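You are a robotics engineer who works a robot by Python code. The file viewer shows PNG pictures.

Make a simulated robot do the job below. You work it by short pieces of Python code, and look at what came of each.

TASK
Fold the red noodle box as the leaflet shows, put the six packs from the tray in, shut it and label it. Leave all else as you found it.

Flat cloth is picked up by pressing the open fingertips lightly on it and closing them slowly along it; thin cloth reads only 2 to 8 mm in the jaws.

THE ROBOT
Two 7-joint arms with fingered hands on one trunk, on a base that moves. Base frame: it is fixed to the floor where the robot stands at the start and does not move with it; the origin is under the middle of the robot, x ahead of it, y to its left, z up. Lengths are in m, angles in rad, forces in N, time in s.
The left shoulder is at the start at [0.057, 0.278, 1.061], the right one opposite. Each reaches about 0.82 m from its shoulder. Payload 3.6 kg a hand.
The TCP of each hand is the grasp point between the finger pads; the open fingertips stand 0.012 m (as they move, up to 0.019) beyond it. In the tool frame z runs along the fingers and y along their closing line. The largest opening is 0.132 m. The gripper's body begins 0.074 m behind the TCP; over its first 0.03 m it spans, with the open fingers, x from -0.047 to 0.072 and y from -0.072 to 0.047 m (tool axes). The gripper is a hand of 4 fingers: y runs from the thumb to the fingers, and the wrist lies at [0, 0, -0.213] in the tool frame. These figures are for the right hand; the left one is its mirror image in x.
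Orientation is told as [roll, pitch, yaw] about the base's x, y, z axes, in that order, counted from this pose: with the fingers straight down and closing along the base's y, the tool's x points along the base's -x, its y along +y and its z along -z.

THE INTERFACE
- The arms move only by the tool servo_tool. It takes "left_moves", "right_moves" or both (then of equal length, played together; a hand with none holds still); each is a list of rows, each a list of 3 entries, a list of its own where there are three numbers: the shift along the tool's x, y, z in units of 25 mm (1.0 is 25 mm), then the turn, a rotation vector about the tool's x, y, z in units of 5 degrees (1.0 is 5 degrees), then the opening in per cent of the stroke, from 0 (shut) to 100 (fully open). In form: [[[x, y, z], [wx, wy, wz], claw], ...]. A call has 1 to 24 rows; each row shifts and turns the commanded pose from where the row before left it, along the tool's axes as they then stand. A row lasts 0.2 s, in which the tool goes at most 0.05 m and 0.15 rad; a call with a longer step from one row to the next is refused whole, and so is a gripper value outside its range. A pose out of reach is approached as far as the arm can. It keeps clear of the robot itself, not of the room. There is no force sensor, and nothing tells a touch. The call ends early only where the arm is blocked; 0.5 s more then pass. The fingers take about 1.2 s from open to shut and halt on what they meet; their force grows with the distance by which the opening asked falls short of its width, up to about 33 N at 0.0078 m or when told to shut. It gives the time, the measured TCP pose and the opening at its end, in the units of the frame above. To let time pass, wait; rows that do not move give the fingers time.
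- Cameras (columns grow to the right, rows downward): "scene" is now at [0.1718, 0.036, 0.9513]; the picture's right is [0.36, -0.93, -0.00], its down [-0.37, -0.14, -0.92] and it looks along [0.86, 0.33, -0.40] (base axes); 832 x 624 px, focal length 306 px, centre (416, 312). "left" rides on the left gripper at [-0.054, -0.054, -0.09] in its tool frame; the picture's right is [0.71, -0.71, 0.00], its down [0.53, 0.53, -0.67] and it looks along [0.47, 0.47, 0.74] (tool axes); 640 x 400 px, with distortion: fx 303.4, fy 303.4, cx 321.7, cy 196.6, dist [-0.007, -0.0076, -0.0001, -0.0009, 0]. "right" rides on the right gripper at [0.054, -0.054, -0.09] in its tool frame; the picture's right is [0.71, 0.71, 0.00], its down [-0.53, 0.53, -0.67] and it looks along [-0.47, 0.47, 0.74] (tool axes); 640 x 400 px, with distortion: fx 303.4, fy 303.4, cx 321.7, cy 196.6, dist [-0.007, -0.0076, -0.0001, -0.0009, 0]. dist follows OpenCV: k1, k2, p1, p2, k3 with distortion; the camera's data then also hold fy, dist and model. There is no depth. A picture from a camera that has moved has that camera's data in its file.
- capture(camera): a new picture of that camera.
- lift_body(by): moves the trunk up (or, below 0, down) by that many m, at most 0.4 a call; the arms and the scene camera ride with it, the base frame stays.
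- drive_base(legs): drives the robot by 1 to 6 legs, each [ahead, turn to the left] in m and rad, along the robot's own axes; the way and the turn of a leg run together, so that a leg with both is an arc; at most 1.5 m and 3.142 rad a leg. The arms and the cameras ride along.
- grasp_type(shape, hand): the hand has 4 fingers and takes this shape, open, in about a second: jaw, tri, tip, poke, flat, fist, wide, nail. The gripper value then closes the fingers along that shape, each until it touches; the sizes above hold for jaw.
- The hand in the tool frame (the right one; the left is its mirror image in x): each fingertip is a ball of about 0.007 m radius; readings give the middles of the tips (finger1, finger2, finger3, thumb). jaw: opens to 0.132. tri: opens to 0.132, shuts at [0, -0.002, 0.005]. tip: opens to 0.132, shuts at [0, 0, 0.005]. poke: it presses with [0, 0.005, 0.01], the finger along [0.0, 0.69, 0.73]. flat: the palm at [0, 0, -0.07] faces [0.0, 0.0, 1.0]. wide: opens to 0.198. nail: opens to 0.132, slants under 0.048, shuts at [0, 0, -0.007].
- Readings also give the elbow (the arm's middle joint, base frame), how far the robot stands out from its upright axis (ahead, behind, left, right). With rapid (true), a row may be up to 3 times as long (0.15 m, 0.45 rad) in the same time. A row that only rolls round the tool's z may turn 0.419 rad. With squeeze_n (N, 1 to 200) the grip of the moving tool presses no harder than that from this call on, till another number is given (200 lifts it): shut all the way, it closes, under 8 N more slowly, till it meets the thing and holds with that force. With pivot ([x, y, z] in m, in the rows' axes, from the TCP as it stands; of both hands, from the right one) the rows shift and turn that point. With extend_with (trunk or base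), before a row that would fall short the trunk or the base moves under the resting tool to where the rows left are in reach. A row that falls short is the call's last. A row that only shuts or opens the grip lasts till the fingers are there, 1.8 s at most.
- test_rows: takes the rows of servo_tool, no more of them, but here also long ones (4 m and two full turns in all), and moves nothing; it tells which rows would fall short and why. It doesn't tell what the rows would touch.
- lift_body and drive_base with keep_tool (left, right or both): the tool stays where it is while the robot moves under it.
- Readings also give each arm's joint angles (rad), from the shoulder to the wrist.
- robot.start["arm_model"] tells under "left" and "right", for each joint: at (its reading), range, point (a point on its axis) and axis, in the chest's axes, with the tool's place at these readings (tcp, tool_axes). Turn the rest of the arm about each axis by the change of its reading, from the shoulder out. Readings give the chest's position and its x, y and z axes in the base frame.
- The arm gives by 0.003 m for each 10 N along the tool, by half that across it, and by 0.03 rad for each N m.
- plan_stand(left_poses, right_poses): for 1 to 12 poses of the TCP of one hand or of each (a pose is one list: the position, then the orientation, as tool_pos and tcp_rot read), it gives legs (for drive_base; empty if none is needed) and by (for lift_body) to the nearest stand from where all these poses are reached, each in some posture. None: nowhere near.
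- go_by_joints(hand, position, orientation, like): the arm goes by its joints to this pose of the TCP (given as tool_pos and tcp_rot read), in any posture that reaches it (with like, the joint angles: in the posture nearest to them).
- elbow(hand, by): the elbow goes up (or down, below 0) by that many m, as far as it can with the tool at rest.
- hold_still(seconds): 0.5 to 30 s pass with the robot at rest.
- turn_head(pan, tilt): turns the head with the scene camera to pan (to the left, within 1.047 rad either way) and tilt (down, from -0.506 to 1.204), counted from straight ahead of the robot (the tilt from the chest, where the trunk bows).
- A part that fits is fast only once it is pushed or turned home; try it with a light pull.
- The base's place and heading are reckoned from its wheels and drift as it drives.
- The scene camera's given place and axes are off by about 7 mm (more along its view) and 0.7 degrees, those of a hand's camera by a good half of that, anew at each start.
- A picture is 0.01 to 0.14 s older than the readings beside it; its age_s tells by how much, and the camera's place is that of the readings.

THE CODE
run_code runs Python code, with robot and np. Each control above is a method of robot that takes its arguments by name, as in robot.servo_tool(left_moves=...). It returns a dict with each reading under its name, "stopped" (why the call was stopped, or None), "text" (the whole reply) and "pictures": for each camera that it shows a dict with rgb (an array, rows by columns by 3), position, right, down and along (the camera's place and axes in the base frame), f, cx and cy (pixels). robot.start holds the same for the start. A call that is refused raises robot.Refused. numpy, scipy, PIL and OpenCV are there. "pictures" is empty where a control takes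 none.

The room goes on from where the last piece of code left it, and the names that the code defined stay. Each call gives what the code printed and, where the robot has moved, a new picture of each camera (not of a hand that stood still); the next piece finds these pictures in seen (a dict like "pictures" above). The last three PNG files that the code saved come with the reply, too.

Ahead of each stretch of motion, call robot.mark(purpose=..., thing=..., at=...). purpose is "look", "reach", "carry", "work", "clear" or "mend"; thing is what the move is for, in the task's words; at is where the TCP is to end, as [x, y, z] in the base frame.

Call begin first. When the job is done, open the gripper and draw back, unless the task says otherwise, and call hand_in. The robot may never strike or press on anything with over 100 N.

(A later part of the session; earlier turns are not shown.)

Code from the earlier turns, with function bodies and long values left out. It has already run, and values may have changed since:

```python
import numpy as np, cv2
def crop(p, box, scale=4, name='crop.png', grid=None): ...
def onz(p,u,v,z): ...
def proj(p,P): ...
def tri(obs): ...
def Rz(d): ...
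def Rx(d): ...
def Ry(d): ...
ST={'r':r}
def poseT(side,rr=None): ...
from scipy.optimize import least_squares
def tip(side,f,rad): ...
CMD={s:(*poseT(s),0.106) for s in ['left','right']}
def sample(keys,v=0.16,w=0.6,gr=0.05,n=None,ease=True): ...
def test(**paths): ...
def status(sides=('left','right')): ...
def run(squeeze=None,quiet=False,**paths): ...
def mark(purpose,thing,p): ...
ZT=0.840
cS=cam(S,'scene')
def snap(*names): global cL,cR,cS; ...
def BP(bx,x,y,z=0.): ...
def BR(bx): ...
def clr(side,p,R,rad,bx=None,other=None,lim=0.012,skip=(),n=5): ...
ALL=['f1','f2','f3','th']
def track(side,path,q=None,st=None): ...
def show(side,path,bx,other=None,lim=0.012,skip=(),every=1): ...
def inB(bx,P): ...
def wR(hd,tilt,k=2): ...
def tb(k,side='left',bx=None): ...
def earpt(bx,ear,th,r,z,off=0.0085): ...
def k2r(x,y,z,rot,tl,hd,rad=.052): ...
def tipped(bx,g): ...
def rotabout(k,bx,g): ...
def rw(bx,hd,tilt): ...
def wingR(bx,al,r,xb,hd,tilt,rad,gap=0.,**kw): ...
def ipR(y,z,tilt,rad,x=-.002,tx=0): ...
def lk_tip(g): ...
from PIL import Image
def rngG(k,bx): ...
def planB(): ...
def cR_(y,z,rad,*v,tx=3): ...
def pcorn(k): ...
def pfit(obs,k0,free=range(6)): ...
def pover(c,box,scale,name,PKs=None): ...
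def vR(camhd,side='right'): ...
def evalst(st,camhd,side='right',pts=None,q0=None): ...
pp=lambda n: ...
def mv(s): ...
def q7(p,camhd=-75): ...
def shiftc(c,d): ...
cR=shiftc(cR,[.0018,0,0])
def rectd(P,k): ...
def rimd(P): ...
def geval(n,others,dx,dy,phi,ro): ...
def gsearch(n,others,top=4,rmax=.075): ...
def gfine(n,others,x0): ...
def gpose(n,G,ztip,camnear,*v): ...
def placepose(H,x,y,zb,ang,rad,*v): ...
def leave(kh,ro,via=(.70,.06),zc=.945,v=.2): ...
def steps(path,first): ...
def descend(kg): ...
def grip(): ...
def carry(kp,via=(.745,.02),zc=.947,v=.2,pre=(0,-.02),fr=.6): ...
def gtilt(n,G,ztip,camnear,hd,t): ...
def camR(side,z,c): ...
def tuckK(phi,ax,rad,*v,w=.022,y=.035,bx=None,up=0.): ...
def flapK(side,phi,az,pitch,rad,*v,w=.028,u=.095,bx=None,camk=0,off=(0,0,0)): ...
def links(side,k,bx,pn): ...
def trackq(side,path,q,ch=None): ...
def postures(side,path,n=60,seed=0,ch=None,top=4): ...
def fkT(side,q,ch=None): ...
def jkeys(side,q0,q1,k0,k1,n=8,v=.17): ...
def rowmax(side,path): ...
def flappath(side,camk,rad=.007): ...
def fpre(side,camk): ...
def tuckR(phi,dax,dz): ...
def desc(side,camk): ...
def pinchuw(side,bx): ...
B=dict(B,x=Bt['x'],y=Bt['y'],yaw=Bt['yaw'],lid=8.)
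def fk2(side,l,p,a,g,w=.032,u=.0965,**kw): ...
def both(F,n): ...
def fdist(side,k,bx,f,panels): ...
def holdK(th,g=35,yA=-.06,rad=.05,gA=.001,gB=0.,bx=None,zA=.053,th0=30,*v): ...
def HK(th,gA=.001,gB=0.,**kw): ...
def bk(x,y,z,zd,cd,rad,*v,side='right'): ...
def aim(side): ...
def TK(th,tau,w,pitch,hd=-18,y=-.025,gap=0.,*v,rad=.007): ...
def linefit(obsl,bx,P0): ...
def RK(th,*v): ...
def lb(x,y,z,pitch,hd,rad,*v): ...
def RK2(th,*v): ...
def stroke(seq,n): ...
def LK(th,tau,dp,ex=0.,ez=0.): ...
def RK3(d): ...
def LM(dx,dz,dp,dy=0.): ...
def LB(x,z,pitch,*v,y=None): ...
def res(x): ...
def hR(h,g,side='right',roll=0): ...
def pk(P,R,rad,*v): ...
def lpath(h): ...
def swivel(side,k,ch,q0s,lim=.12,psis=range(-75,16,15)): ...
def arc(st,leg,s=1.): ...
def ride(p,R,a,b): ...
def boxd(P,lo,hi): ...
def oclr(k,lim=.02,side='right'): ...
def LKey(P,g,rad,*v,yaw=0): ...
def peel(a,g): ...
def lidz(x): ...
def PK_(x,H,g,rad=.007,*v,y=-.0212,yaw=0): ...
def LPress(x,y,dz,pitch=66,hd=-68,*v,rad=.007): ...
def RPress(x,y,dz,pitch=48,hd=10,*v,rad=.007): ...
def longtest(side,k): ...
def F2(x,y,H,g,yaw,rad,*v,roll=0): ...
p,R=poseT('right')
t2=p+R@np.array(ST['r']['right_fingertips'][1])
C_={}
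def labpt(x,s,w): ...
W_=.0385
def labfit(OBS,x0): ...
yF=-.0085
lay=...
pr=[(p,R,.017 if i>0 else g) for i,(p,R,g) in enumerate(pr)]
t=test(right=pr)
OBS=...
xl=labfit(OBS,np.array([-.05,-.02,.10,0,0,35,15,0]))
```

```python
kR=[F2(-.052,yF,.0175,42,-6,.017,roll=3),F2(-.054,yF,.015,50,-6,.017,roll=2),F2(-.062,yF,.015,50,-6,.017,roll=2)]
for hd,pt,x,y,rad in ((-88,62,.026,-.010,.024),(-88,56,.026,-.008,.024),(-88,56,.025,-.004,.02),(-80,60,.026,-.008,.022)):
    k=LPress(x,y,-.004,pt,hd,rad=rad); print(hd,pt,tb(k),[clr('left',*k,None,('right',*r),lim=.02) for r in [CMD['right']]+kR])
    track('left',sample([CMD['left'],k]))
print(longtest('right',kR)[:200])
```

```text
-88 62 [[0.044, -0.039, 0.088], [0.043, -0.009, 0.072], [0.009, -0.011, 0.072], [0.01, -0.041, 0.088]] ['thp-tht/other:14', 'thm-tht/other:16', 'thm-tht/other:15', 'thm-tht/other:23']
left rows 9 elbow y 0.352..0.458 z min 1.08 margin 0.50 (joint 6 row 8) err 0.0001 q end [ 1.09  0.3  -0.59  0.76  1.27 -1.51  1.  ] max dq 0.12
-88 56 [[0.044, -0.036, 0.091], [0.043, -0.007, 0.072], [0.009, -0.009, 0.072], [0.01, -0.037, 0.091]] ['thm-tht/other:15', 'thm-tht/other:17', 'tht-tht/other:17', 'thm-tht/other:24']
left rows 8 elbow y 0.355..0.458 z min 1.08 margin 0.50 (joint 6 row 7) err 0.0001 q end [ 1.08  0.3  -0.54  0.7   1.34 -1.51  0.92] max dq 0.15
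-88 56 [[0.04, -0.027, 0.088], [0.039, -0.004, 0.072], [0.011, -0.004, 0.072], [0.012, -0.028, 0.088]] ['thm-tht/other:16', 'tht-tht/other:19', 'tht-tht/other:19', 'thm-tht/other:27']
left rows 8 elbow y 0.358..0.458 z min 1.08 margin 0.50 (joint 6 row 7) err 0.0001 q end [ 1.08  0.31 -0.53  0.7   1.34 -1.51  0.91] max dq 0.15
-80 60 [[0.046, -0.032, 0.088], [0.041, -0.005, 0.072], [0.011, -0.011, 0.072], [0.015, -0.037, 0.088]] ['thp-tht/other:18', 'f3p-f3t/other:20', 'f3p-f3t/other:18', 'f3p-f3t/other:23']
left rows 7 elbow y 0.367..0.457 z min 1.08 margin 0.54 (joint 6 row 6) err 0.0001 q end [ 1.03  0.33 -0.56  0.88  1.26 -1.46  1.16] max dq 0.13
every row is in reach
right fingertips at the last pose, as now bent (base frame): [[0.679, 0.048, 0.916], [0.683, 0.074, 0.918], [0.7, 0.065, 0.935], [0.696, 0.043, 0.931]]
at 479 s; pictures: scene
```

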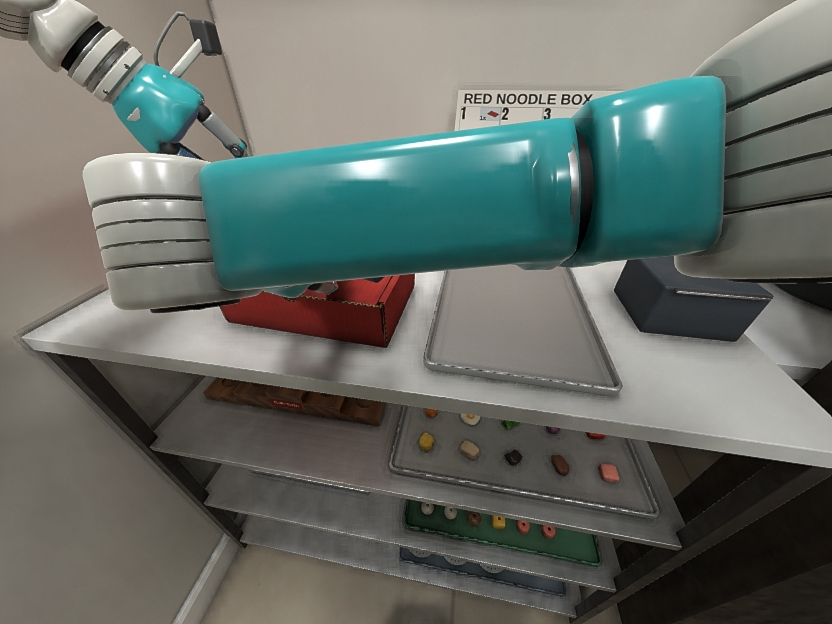

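```python
def LP2_(x,y,dz,pitch,hd,rad,*v,tilt=-2):
    R=BR(B)@Ry(tilt)@hR(hd,pitch,'left'); T=np.array([R@tip('left',f,rad) for f in ALL]); lo=T[np.argsort(T[:,2])[:2]].mean(0)
    return (BP(B,x,y,lidz(x)+.0085+dz)-lo,R,rad,*v)
kP=LP2_(.0225,-.012,-.008,62,-85,.024)
keys=[CMD['left'],LP2_(.025,.015,.05,60,-75,.022),LP2_(.0225,-.011,.016,62,-85,.024),(*kP,.035)]
pl=sample(keys,v=.14); pl+=[pl[-1]]*2
pr=sample([CMD['right'],F2(-.0512,yF,.0225,35,-6,.017,roll=3.5),kR[0]],n=5); pr+=[pr[-1]]*(len(pl)-len(pr))
for a,b in zip(pl,pr): print(clr('left',*a,None,('right',*b),lim=.005),end='; ')
t=test(left=pl,right=pr); print(t[:30],len(pl))
if t.startswith('every'):
    mark('mend','label',kP[0]); run(left=pl,right=pr); print(ST['r']['right_fingertips'],ST['r']['left_fingertips'])
    snap(); crop(cR,(240,0,460,290),4,'b.png',10); Image.fromarray(cL['rgb']).resize((1280,800),Image.LANCZOS).save('l.png')
```

```text
; ; ; ; ; ; f3m-f3t/other:17; f3m-f3t/other:15; thm-tht/other:14; thm-tht/other:12; thp-tht/other:11; thp-tht/other:10; thp-tht/other:10; thp-tht/other:10; every row is in reach
left fin 14
left p [0.734 0.201 0.929] dev mm [0.7 0.3 6.9] rot dev deg [ 0.06 -0.55 -0.22] open 0.0343 elbow [0.441 0.368 1.106] q [ 1.03  0.33 -0.57  0.91  1.23 -1.48  1.1 ]
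right p [0.666 0.207 0.933] dev mm [ 1.6 -0.8 -0.8] rot dev deg [-0.27 -0.17 -0.09] open 0.0193 elbow [ 0.506 -0.108  1.095] q [ 1.13 -0.12 -1.26  1.19  0.16 -1.48 -0.62]
[[0.0169, 0.0, 0.0048], [0.0004, 0.0163, 0.005], [-0.0157, 0.0002, 0.0052], [-0.0003, -0.0161, 0.0054]] [[-0.024, 0.0006, 0.0049], [-0.0002, 0.0203, 0.0031], [0.0211, 0.0008, 0.0044], [0.0003, -0.0233, 0.0052]]
at 483 s; pictures: scene, right, left, b.png, l.png
```

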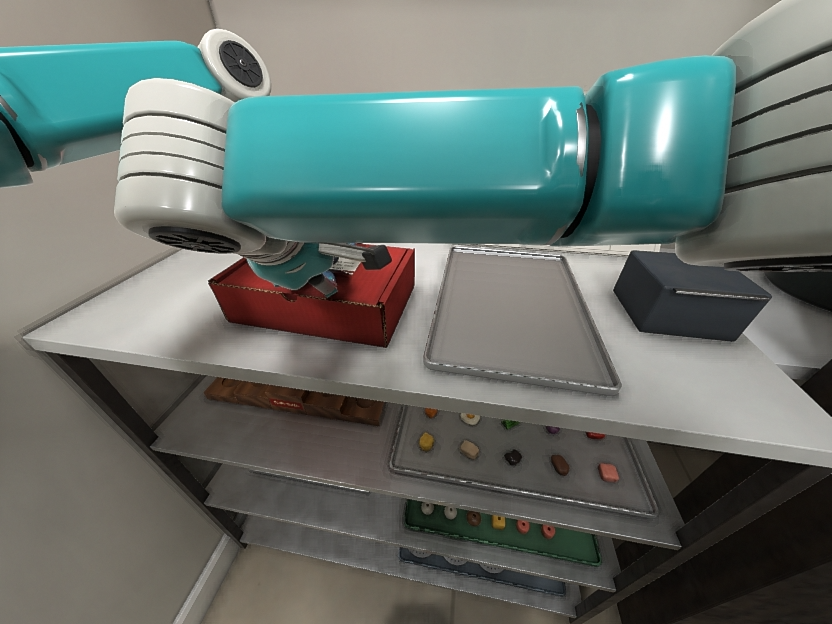

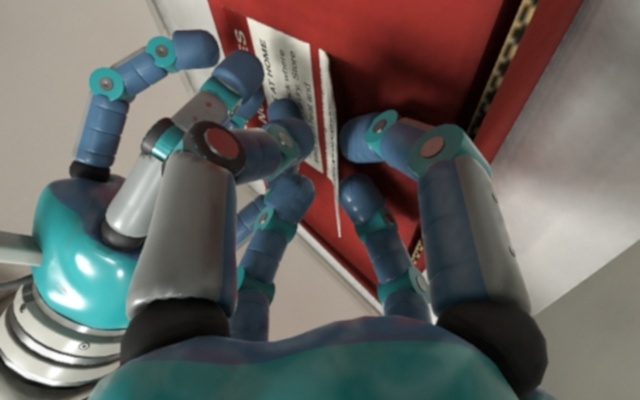

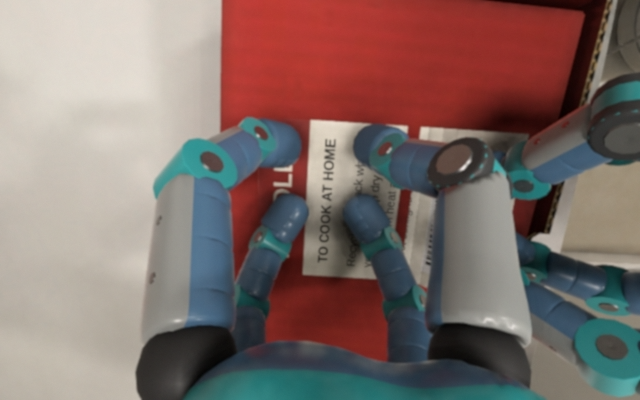

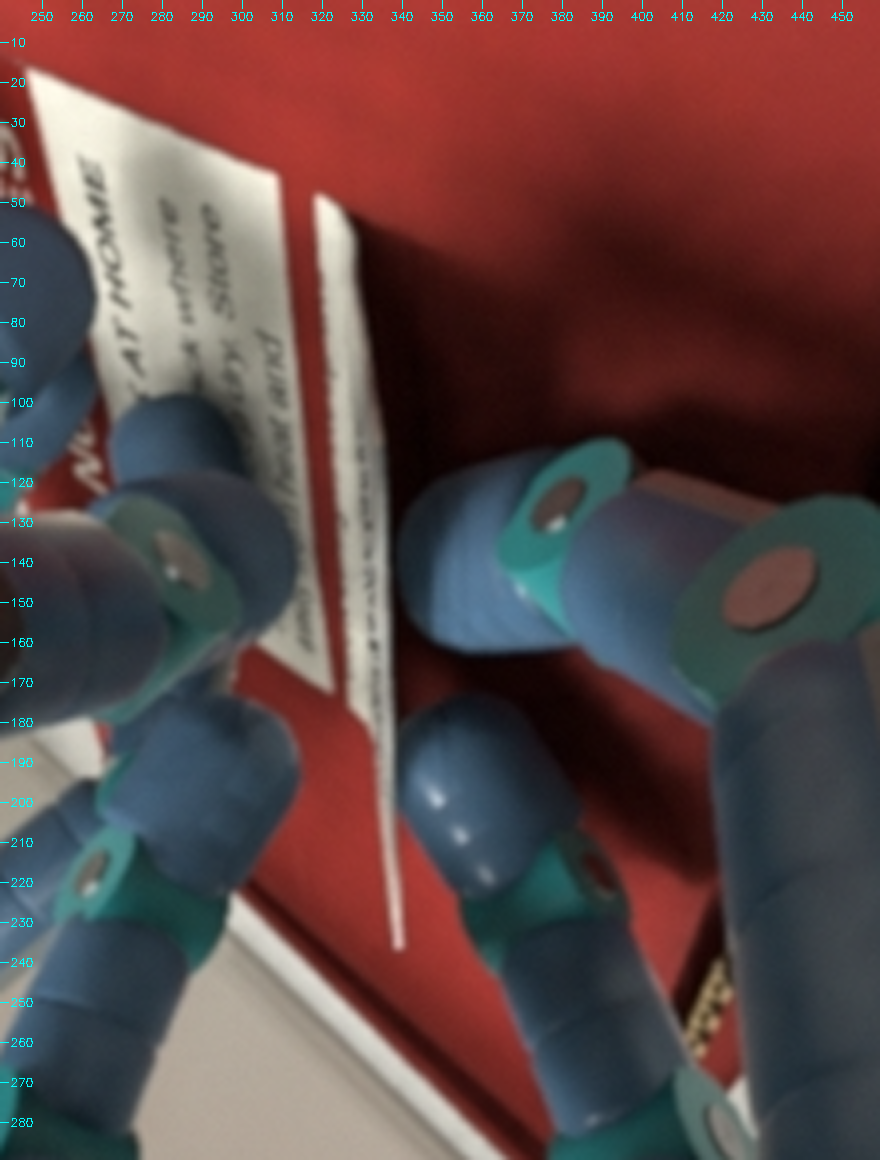

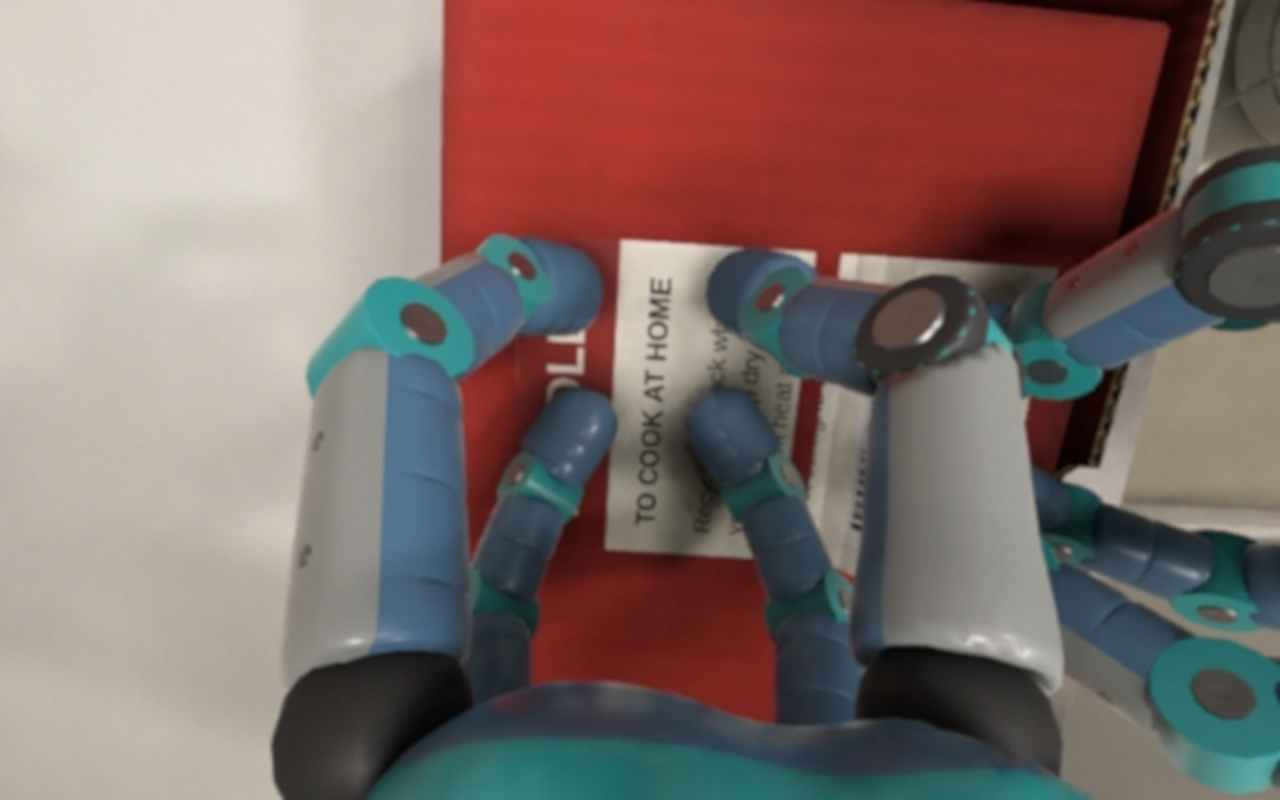

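```python
pr=[F2(-.0535,yF,.0163,46,-6,.017,roll=2.5),kR[1],F2(-.0565,yF,.0148,50,-6,.017,roll=2),F2(-.0595,yF,.015,50,-6,.017,roll=2),F2(-.063,yF,.0155,50,-6,.017,roll=2)]
for k in pr: print(clr('right',*k,B,('left',*CMD['left']),lim=.01,skip=('tuck','dL','dR')))
mark('mend','label',pr[-1][0]); run(right=pr); status(['left']); print(ST['r']['right_fingertips'])
snap(); crop(cR,(240,0,460,290),4,'b.png',10); Image.fromarray(cL['rgb']).resize((1280,800),Image.LANCZOS).save('l.png')
```

```text
f1t/lid:3 f1m/front:6 tht-thm/other:10
f1t/lid:1 f1m/front:6 tht-thm/other:10
f1t/lid:1 f1m/front:5 tht-thm/other:12
f1t/lid:1 f1m/front:4 tht-thm/other:15
f1t/lid:2 f1t/front:2 tht-thm/other:18
right p [0.656 0.207 0.931] dev mm [ 0.6 -1.2  0.1] rot dev deg [-0.21 -0.04 -0.13] open 0.0193 elbow [ 0.507 -0.113  1.096] q [ 1.13 -0.11 -1.18  1.2   0.28 -1.48 -0.69]
left p [0.734 0.2   0.93 ] dev mm [ 0.1 -0.8  8.7] rot dev deg [ 0.14 -0.69 -0.21] open 0.0347 elbow [0.442 0.366 1.107] q [ 1.03  0.33 -0.57  0.91  1.23 -1.48  1.1 ]
[[0.0169, 0.0, 0.0048], [0.0004, 0.0163, 0.005], [-0.0157, 0.0002, 0.0052], [-0.0003, -0.0161, 0.0054]]
at 484 s; pictures: scene, right, b.png, l.png
```

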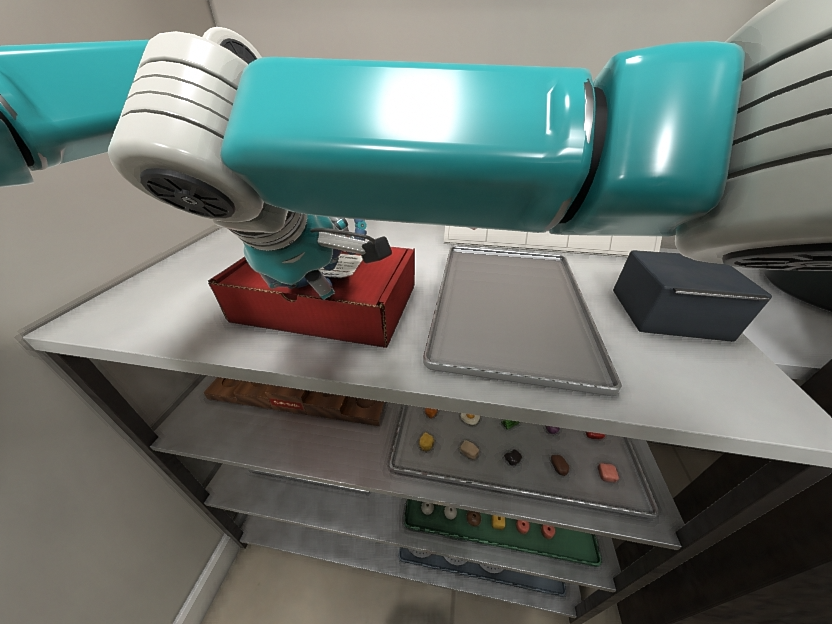

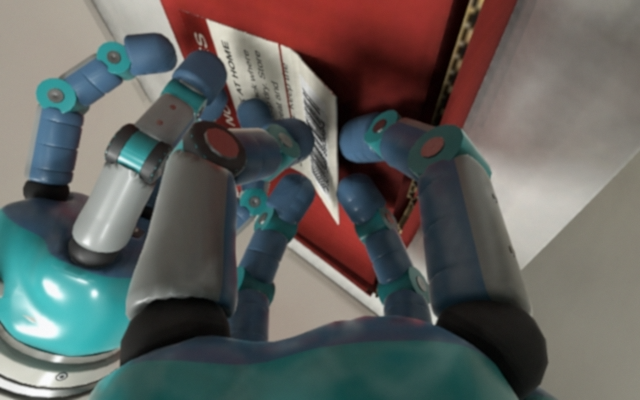

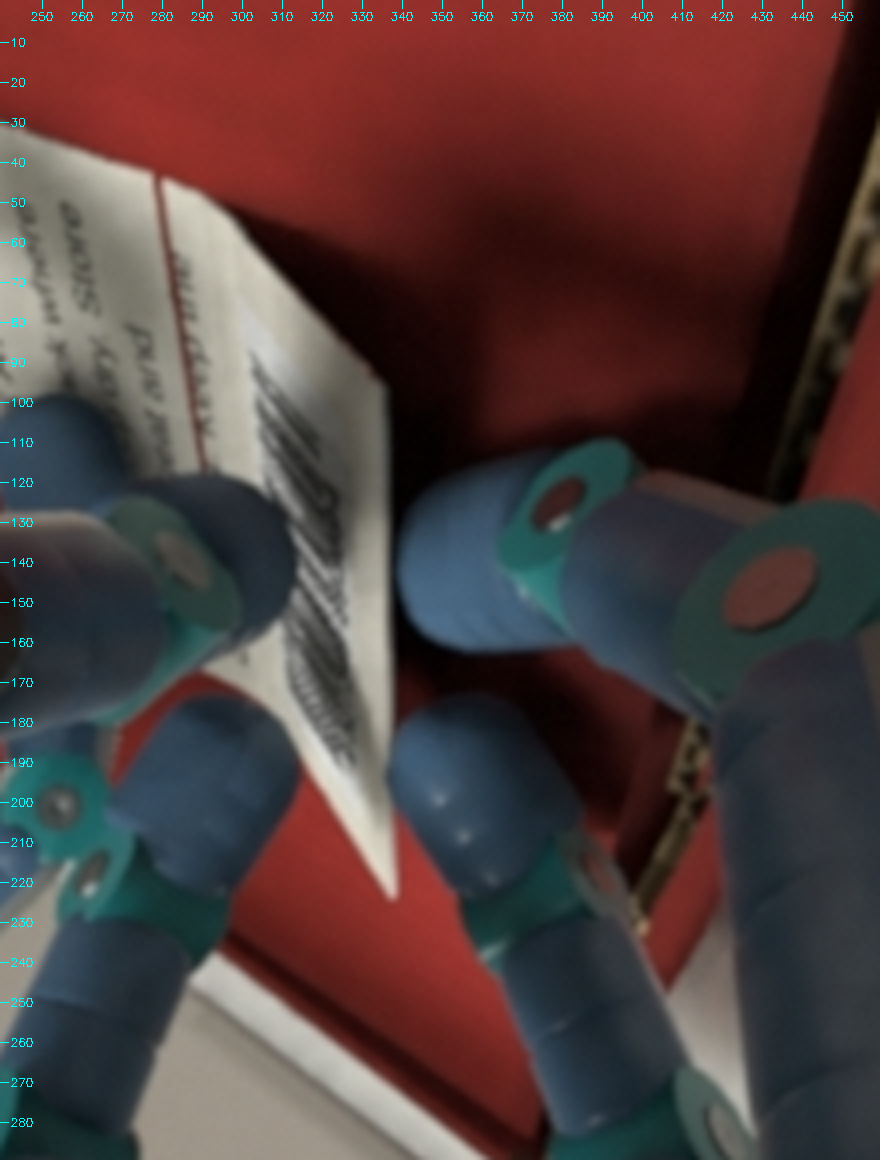

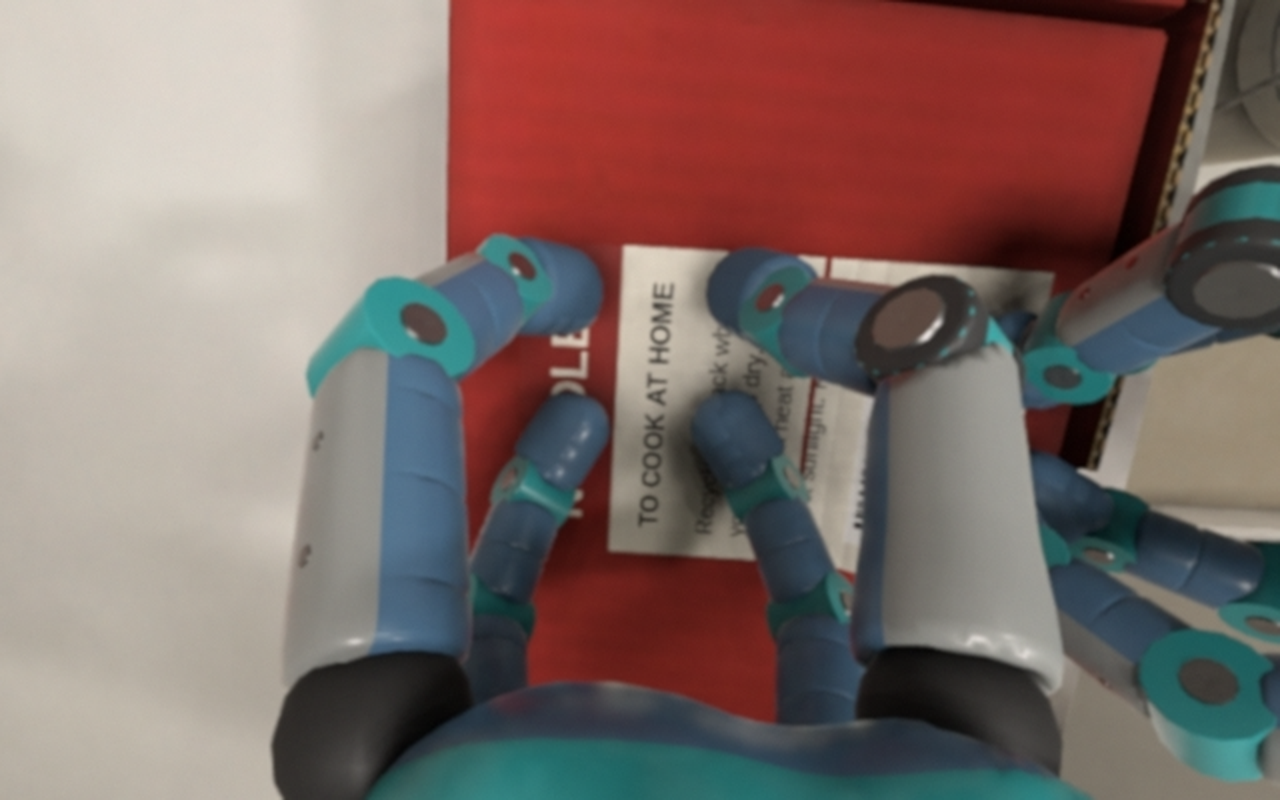

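```python
pr=[F2(-.068,yF,.0178,49,-6,.017,roll=1),F2(-.075,yF,.0215,47,-5,.017,roll=0),F2(-.084,yF-.004,.027,44,-4,.017),F2(-.092,yF-.014,.034,40,-2,.017)]
for k in pr: print(clr('right',*k,B,('left',*CMD['left']),lim=.01,skip=('tuck','dL','dR')))
t=test(right=pr); print(t[:30])
if t.startswith('every'):
    mark('clear','label',pr[-1][0]); run(right=pr); status(['left'])
    snap(); crop(cR,(140,0,460,290),3,'b.png',10); Image.fromarray(cL['rgb']).resize((1280,800),Image.LANCZOS).save('l.png')
```

```text
f1t/front:3 f1t/lid:5 tht-thp/other:21
f1t/front:5 f1t/lid:8 tht-thp/other:26


every row is in reach
right fi
right p [0.626 0.195 0.95 ] dev mm [ 1.  -1.4 -0.2] rot dev deg [-0.11  0.27  0.01] open 0.0193 elbow [ 0.514 -0.133  1.086] q [ 1.1  -0.04 -1.3   1.45  0.12 -1.58 -0.61]
left p [0.734 0.2   0.931] dev mm [ 0.2 -1.1  9. ] rot dev deg [ 0.14 -0.69 -0.21] open 0.0349 elbow [0.442 0.366 1.107] q [ 1.03  0.33 -0.57  0.91  1.23 -1.48  1.1 ]
at 485 s; pictures: scene, right, b.png, l.png
```

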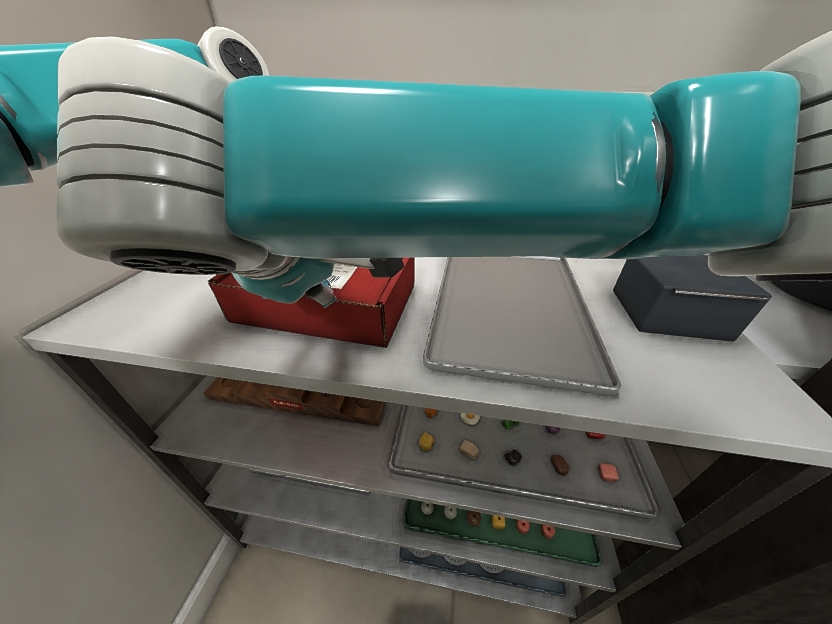

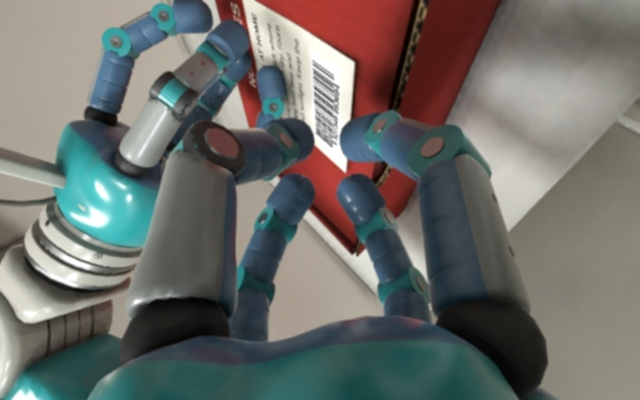

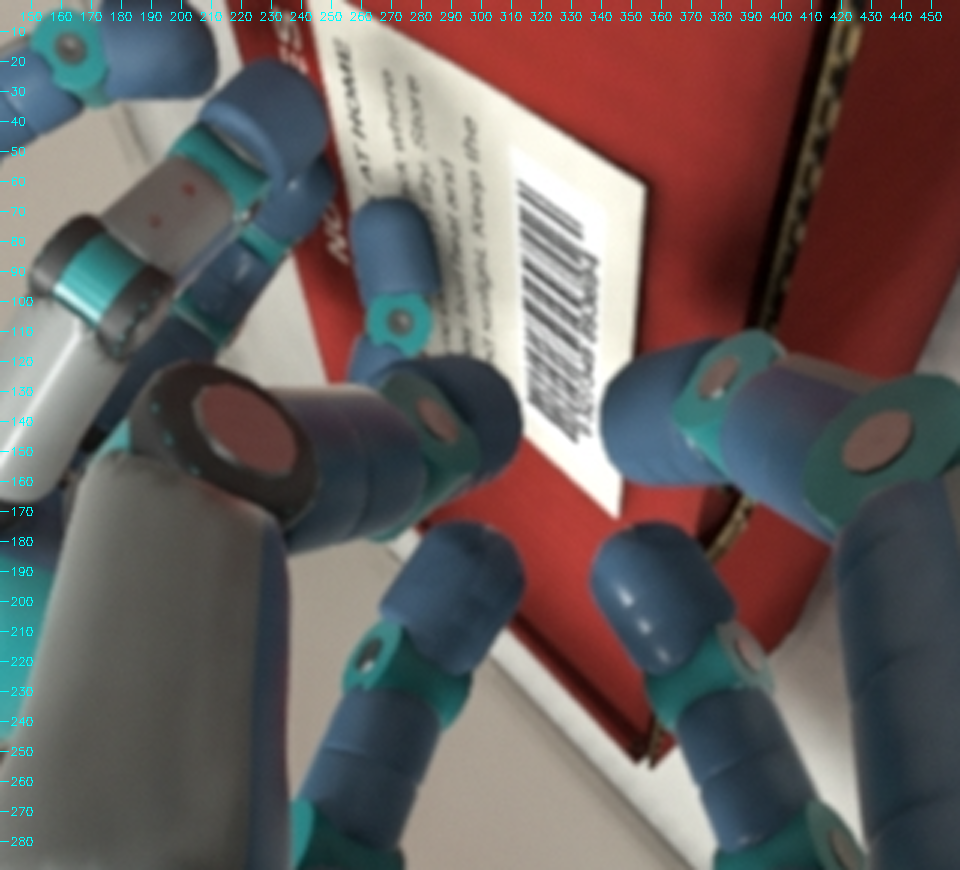

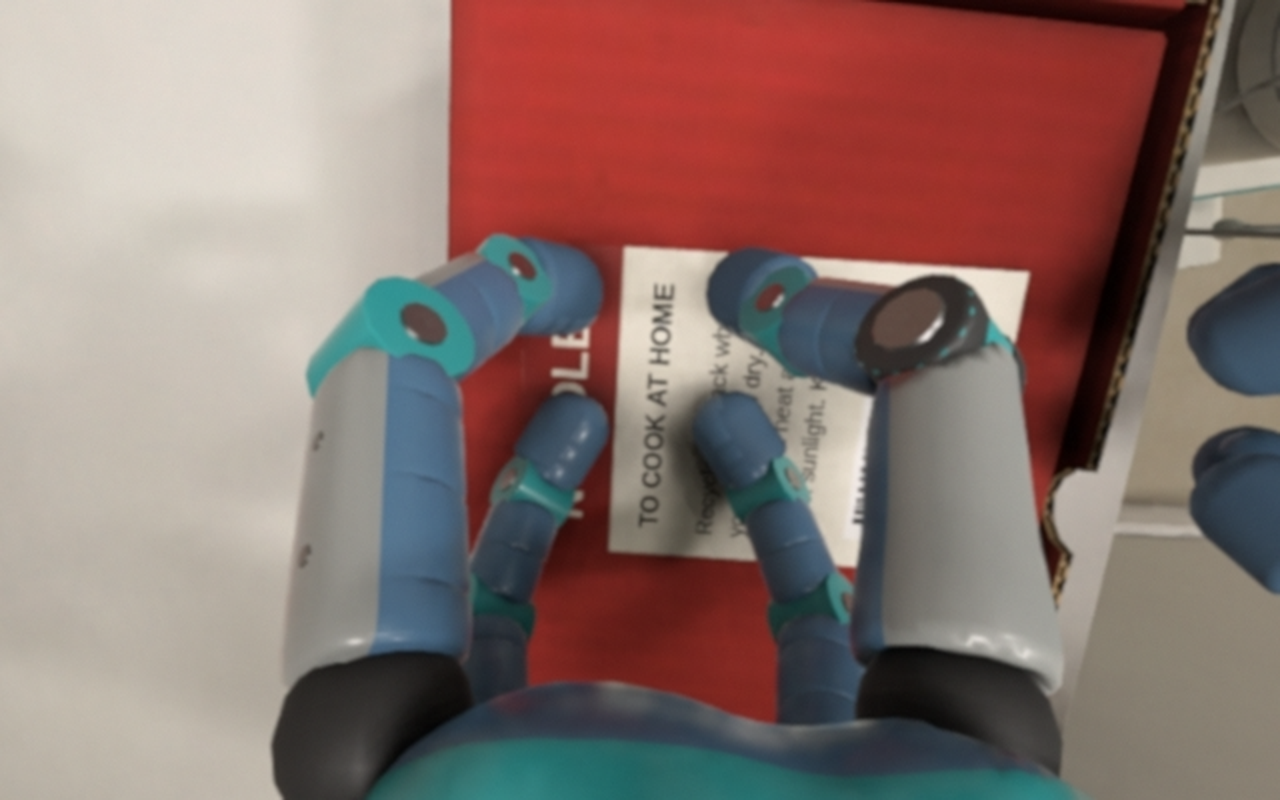

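```python
print(CMD)
snap()
```

```text
{'left': (array([0.734, 0.201, 0.922]), array([[-0.712,  0.701,  0.044],
       [ 0.604,  0.643, -0.471],
       [-0.358, -0.309, -0.881]]), np.float64(0.024)), 'right': (array([0.625, 0.197, 0.95 ]), array([[-0.354, -0.553,  0.754],
       [-0.663,  0.717,  0.214],
       [-0.659, -0.424, -0.621]]), 0.017)}
at 485 s; pictures: none, as the robot has not moved
```

```python
from PIL import Image
Image.fromarray(cS['rgb'] if isinstance(cS,dict) else cS.rgb).save('s.png')
Image.fromarray(cL['rgb'] if isinstance(cL,dict) else cL.rgb).save('l.png')
Image.fromarray(cR['rgb'] if isinstance(cR,dict) else cR.rgb).save('r.png')
k1=PK_(-.092,.055,30,.024,y=-.085,yaw=4)
k2=(np.array([.615,-.02,.995]),hR(24,22,roll=90),.06)
print(k1[0],k2[0])
pR=sample([CMD['right'],k1,k2],v=.14)
print(len(pR),test(right=pR))
show('right',pR,B,('left',*CMD['left']),lim=.02,skip=('tuck','dL','dR'))
```

```text
[0.611 0.146 0.963] [ 0.615 -0.02   0.995]
10 every row is in reach
right fingertips at the last pose, as now bent (base frame): [[0.598, -0.168, 0.982], [0.594, -0.145, 0.982], [0.602, -0.143, 1.003], [0.606, -0.166, 1.003]]
at 485 s; pictures: scene, s.png, l.png, r.png
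```

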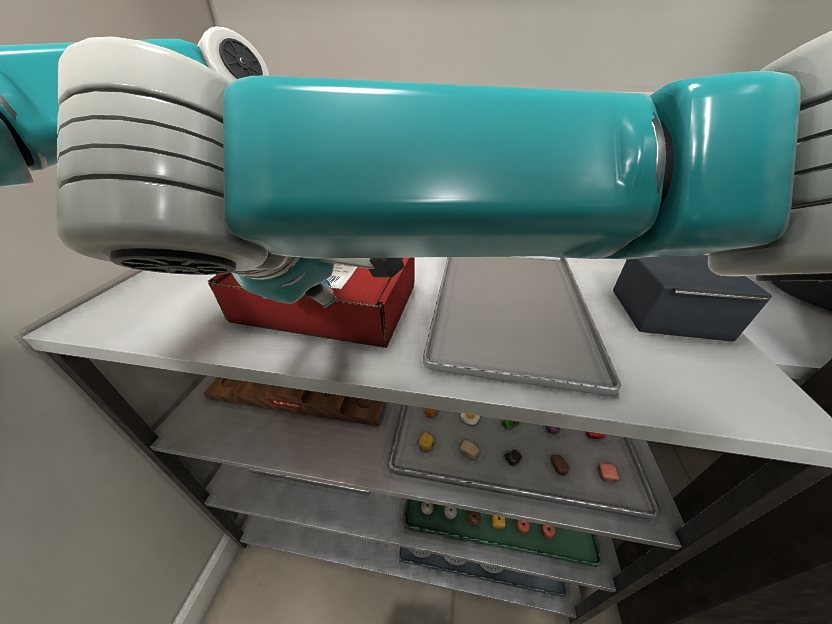

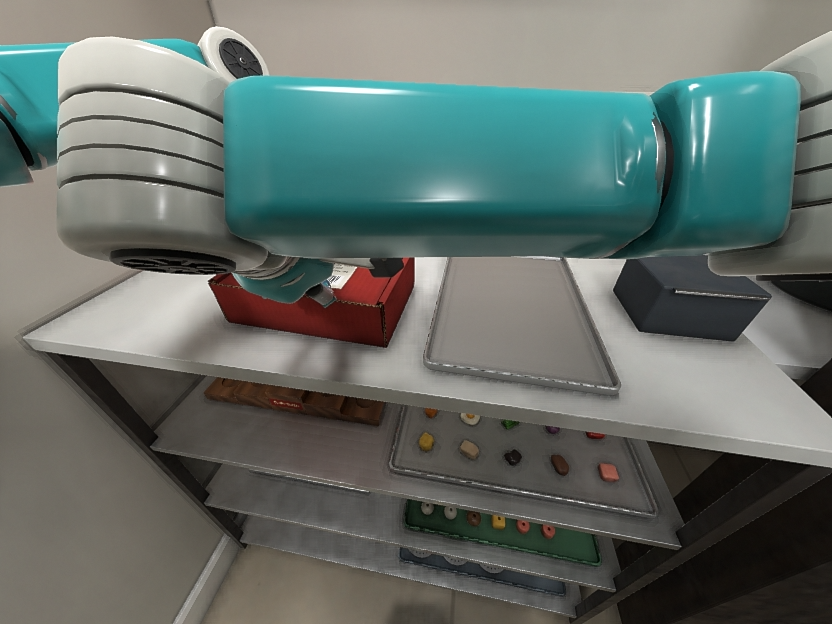

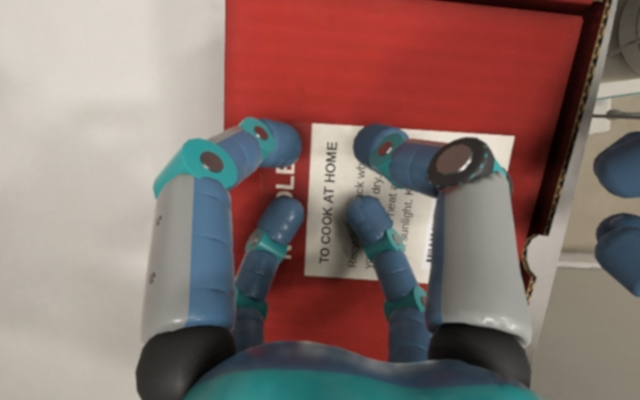

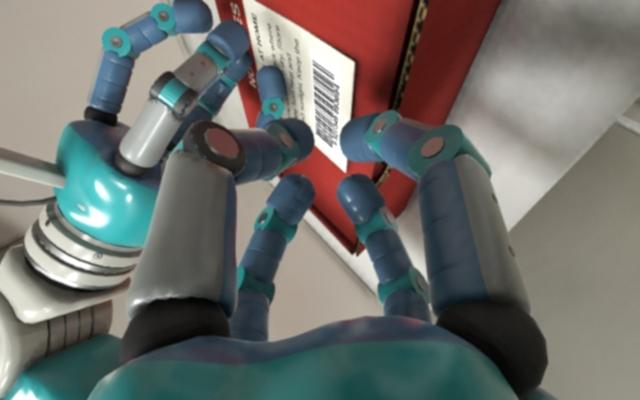

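```python
track('right',pR)
rr=ST['r']
print([k for k in rr.keys()])
p,R=poseT('left')
for f in ALL: print(f,inB(B,p+R@tip('left',f,.024)) if True else 0)
print(rr['text'][:2500])
```

```text
right rows 10 elbow y -0.356..-0.148 z min 1.08 margin 0.17 (joint 4 row 9) err 0.0000 q end [ 1.06  0.71 -1.62  2.35 -0.23 -1.62 -0.62] max dq 0.14
['stopped', 'text', 'clock', 'left_tool_pos', 'left_tcp_rot', 'left_opening', 'left_shape', 'left_fingertips', 'left_joint angles', 'left_elbow', 'right_tool_pos', 'right_tcp_rot', 'right_opening', 'right_shape', 'right_fingertips', 'right_joint angles', 'right_elbow', "right joints allow a turn about the tool's z of", 'trunk travel left (down, up)', 'robot x, y, heading', 'stands out', 'chest position', 'chest axes', 'head pan, tilt', 'pictures']
f1 [[ 0.042 -0.042  0.094]]
f2 [[ 0.04  -0.012  0.078]]
f3 [[ 0.006 -0.014  0.077]]
th [[ 0.008 -0.044  0.092]]
clock: 485.5
left_tool_pos: [0.76, 0.0314, 0.9307]
left_tcp_rot: [-0.327, -0.374, -0.935]
left_opening: 0.0349
left_shape: wide
left_fingertips: [[-0.024, 0.0006, 0.0049], [0.0002, 0.0244, 0.0046], [0.0241, 0.0, 0.0047], [0.0003, -0.0233, 0.0052]]
left_joint angles: [1.031, 0.326, -0.571, 0.913, 1.232, -1.482, 1.101]
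left_elbow: [0.5127, 0.2585, 1.1068]
right_tool_pos: [0.6533, 0.051, 0.9495]
right_tcp_rot: [-0.595, -0.716, 0.853]
right_opening: 0.0193
right_shape: wide
right_fingertips: [[0.0169, 0.0, 0.0048], [0.0004, 0.0163, 0.005], [-0.0157, 0.0002, 0.0052], [-0.0003, -0.0161, 0.0054]]
right_joint angles: [1.1, -0.042, -1.304, 1.452, 0.124, -1.581, -0.611]
right_elbow: [0.4713, -0.2437, 1.0857]
right joints allow a turn about the tool's z of: [0.873, -2.094]
trunk travel left (down, up): [-0.512, 0.164]
robot x, y, heading: [0.1864, -0.0444, -0.032]
stands out: [0.632, 0.261, 0.391, 0.354]
chest position: [0.1845, -0.0458, 1.2335]
chest axes: [[0.9994, -0.0338, -0.0078], [0.0338, 0.9994, 0.0001], [0.0078, -0.0004, 1.0]]
head pan, tilt: [-0.017, 0.649]
at 485 s; pictures: none, as the robot has not moved
```

```python
zl=BP(B,0,0,lidz(0))[2]
crop(cL,(220,90,560,320),3,'l.png',20)
crop(cR,(200,0,420,200),4,'r.png',20)
for nm,uv in dict(a=(311,123),b=(304,276),c=(515,136)).items():
    print(nm,inB(B,onz(cL,*uv,zl)))
for nm,uv in dict(c=(355,61),d=(347,172)).items():
    print(nm,inB(B,onz(cR,*uv,zl)))
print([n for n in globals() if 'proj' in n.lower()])
```

```text
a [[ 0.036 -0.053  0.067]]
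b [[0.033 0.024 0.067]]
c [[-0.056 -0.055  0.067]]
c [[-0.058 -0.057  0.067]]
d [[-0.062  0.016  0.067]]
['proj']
at 485 s; pictures: l.png, r.png
```

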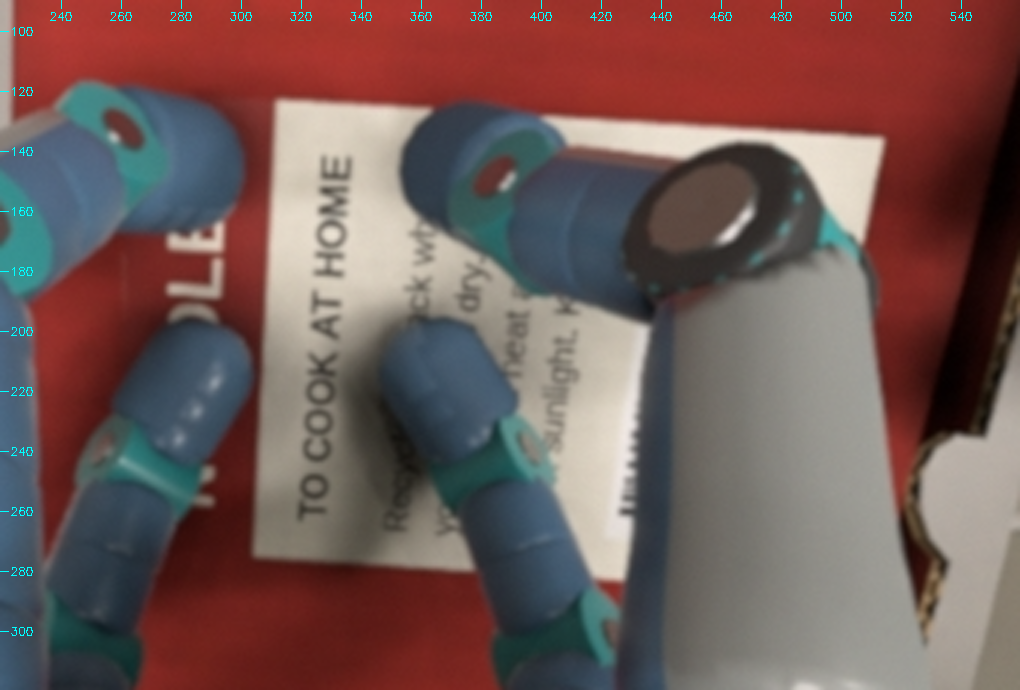

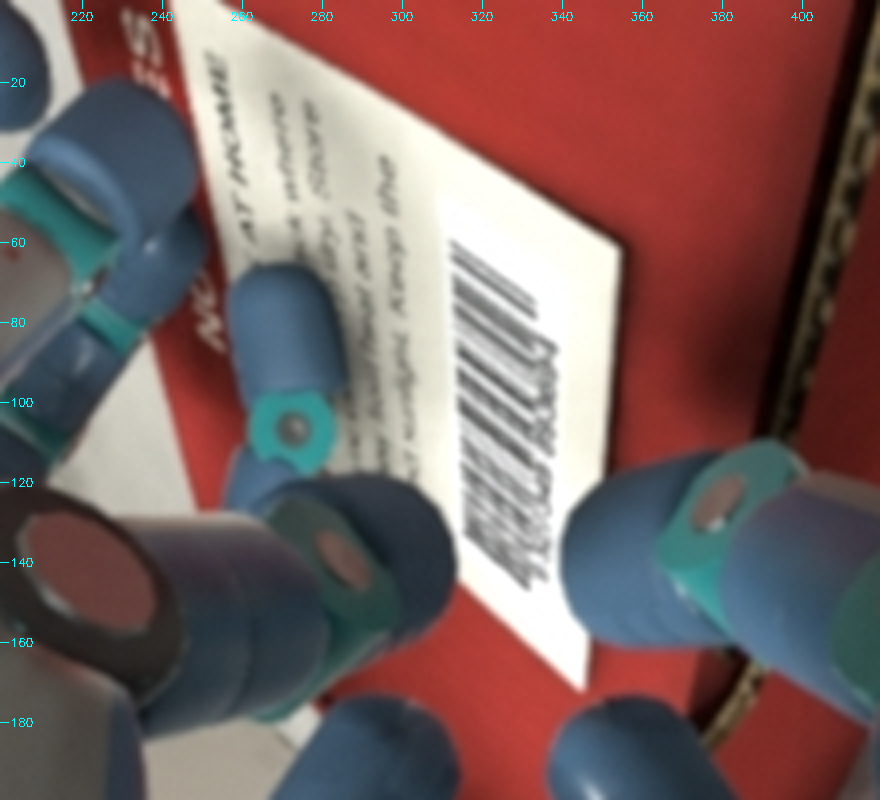

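```python
k1=PK_(-.095,.06,30,.028,y=-.09,yaw=4)
k2=(np.array([.60,-.03,1.01]),hR(24,24,roll=90),.085)
pR=sample([CMD['right'],k1,k2],v=.14)
print(len(pR),test(right=pR)); track('right',pR)
show('right',pR,B,('left',*CMD['left']),lim=.03,skip=('tuck','dL','dR'))
```

```text
10 every row is in reach
right fingertips at the last pose, as now bent (base frame): [[0.581, -0.174, 0.997], [0.576, -0.151, 0.997], [0.585, -0.15, 1.018], [0.59, -0.172, 1.018]]
right rows 10 elbow y -0.362..-0.148 z min 1.08 margin 0.07 (joint 4 row 9) err 0.0000 q end [ 1.06  0.73 -1.59  2.44 -0.17 -1.68 -0.65] max dq 0.15
  0 [0.62  0.184 0.954] f1t/front:21 f1t/lid:28 tht-thp/other:47
  1 [0.612 0.162 0.961] f1t/front:27
at 485 s; pictures: scene
```

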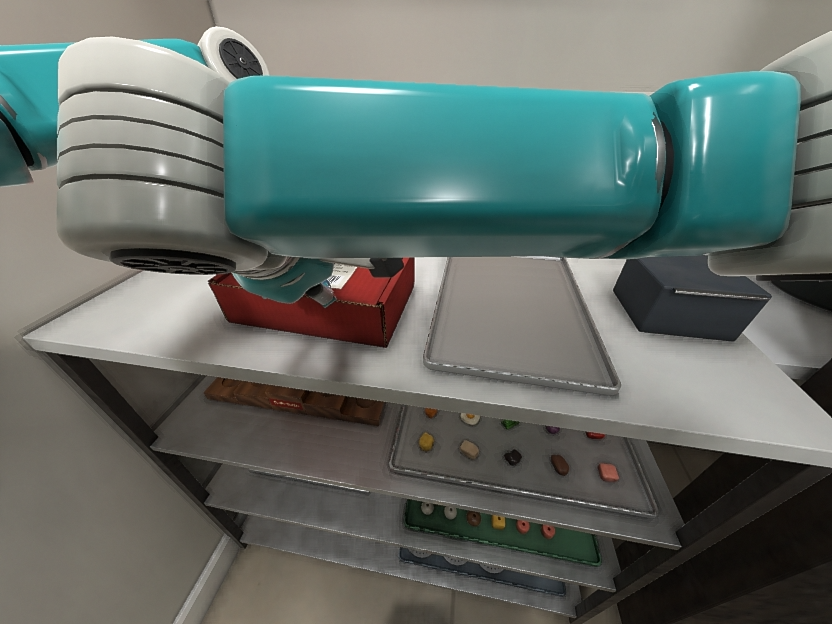

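```python
k2=(np.array([.628,-.04,1.0]),hR(24,22,roll=90),.085)
pR=sample([CMD['right'],k1,k2],v=.14)
t=test(right=pR); print(t[:30]); track('right',pR)
if t.startswith('every'):
    mark('clear','label',k2[0]); run(right=pR); status(('left',))
```

```text
every row is in reach
right fi
right rows 10 elbow y -0.382..-0.148 z min 1.08 margin 0.14 (joint 4 row 9) err 0.0000 q end [ 1.06  0.8  -1.61  2.37 -0.22 -1.56 -0.61] max dq 0.15
right p [ 0.627 -0.04   1.   ] dev mm [-0.9  0.4  0.3] rot dev deg [-0.21 -0.29  0.41] open 0.1298 elbow [ 0.558 -0.383  1.146] q [ 1.07  0.8  -1.62  2.38 -0.22 -1.56 -0.61]
left p [0.735 0.198 0.931] dev mm [ 1.3 -3.1  9.4] rot dev deg [ 0.18 -0.73 -0.25] open 0.0345 elbow [0.442 0.366 1.107] q [ 1.03  0.33 -0.57  0.91  1.23 -1.48  1.1 ]
at 488 s; pictures: scene, right
```

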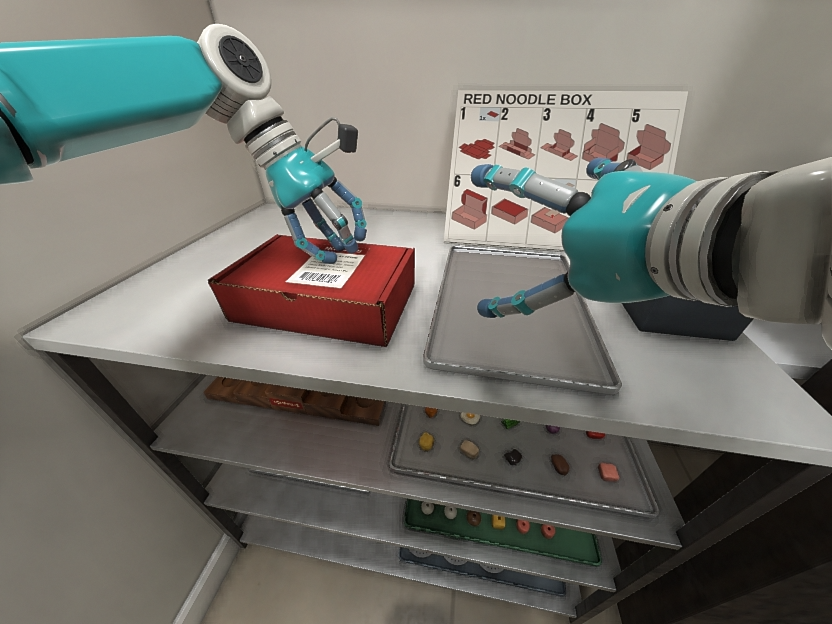

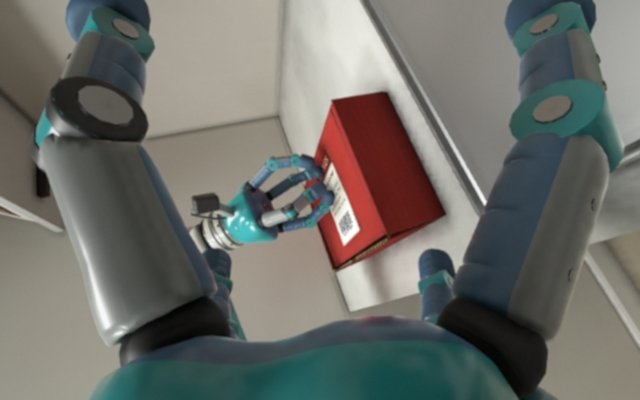

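```python
snap()
crop(cS,(190,215,430,355),4,'s.png',20)
ks=[CMD['left'],LP2_(.0215,-.013,.010,62,-85,.024,.05),LP2_(.0,-.014,.018,62,-85,.024,.08),LP2_(-.0225,-.015,.008,62,-85,.024,.08),LP2_(-.0235,-.015,-.008,62,-85,.024,.025)]
pL=sample(ks,v=.08)
print(len(pL),test(left=pL)); track('left',pL)
show('left',pL,B,('right',*CMD['right']),lim=.01,skip=('tuck','dL','dR'))
```

```text
10 every row is in reach
left fingertips at the last pose, as now bent (base frame): [[0.728, 0.022, 0.923], [0.735, 0.052, 0.906], [0.701, 0.058, 0.905], [0.695, 0.029, 0.922]]
left rows 10 elbow y 0.362..0.397 z min 1.07 margin 0.46 (joint 6 row 4) err 0.0002 q end [ 0.88  0.41 -0.57  1.22  1.22 -1.52  1.24] max dq 0.14
  0 [0.734 0.2   0.927] f2t/lid:-3
  1 [0.733 0.2   0.936] f2t/lid:5
  5 [0.689 0.201 0.936] f3t/lid:6
  6 [0.688 0.201 0.931] f3t/lid:1
  7 [0.688 0.201 0.926] f2t/lid:-3
  8 [0.688 0.201 0.922] f2t/lid:-7
  9 [0.688 0.201 0.92 ] f2t/lid:-9
at 488 s; pictures: scene, right, s.png
```

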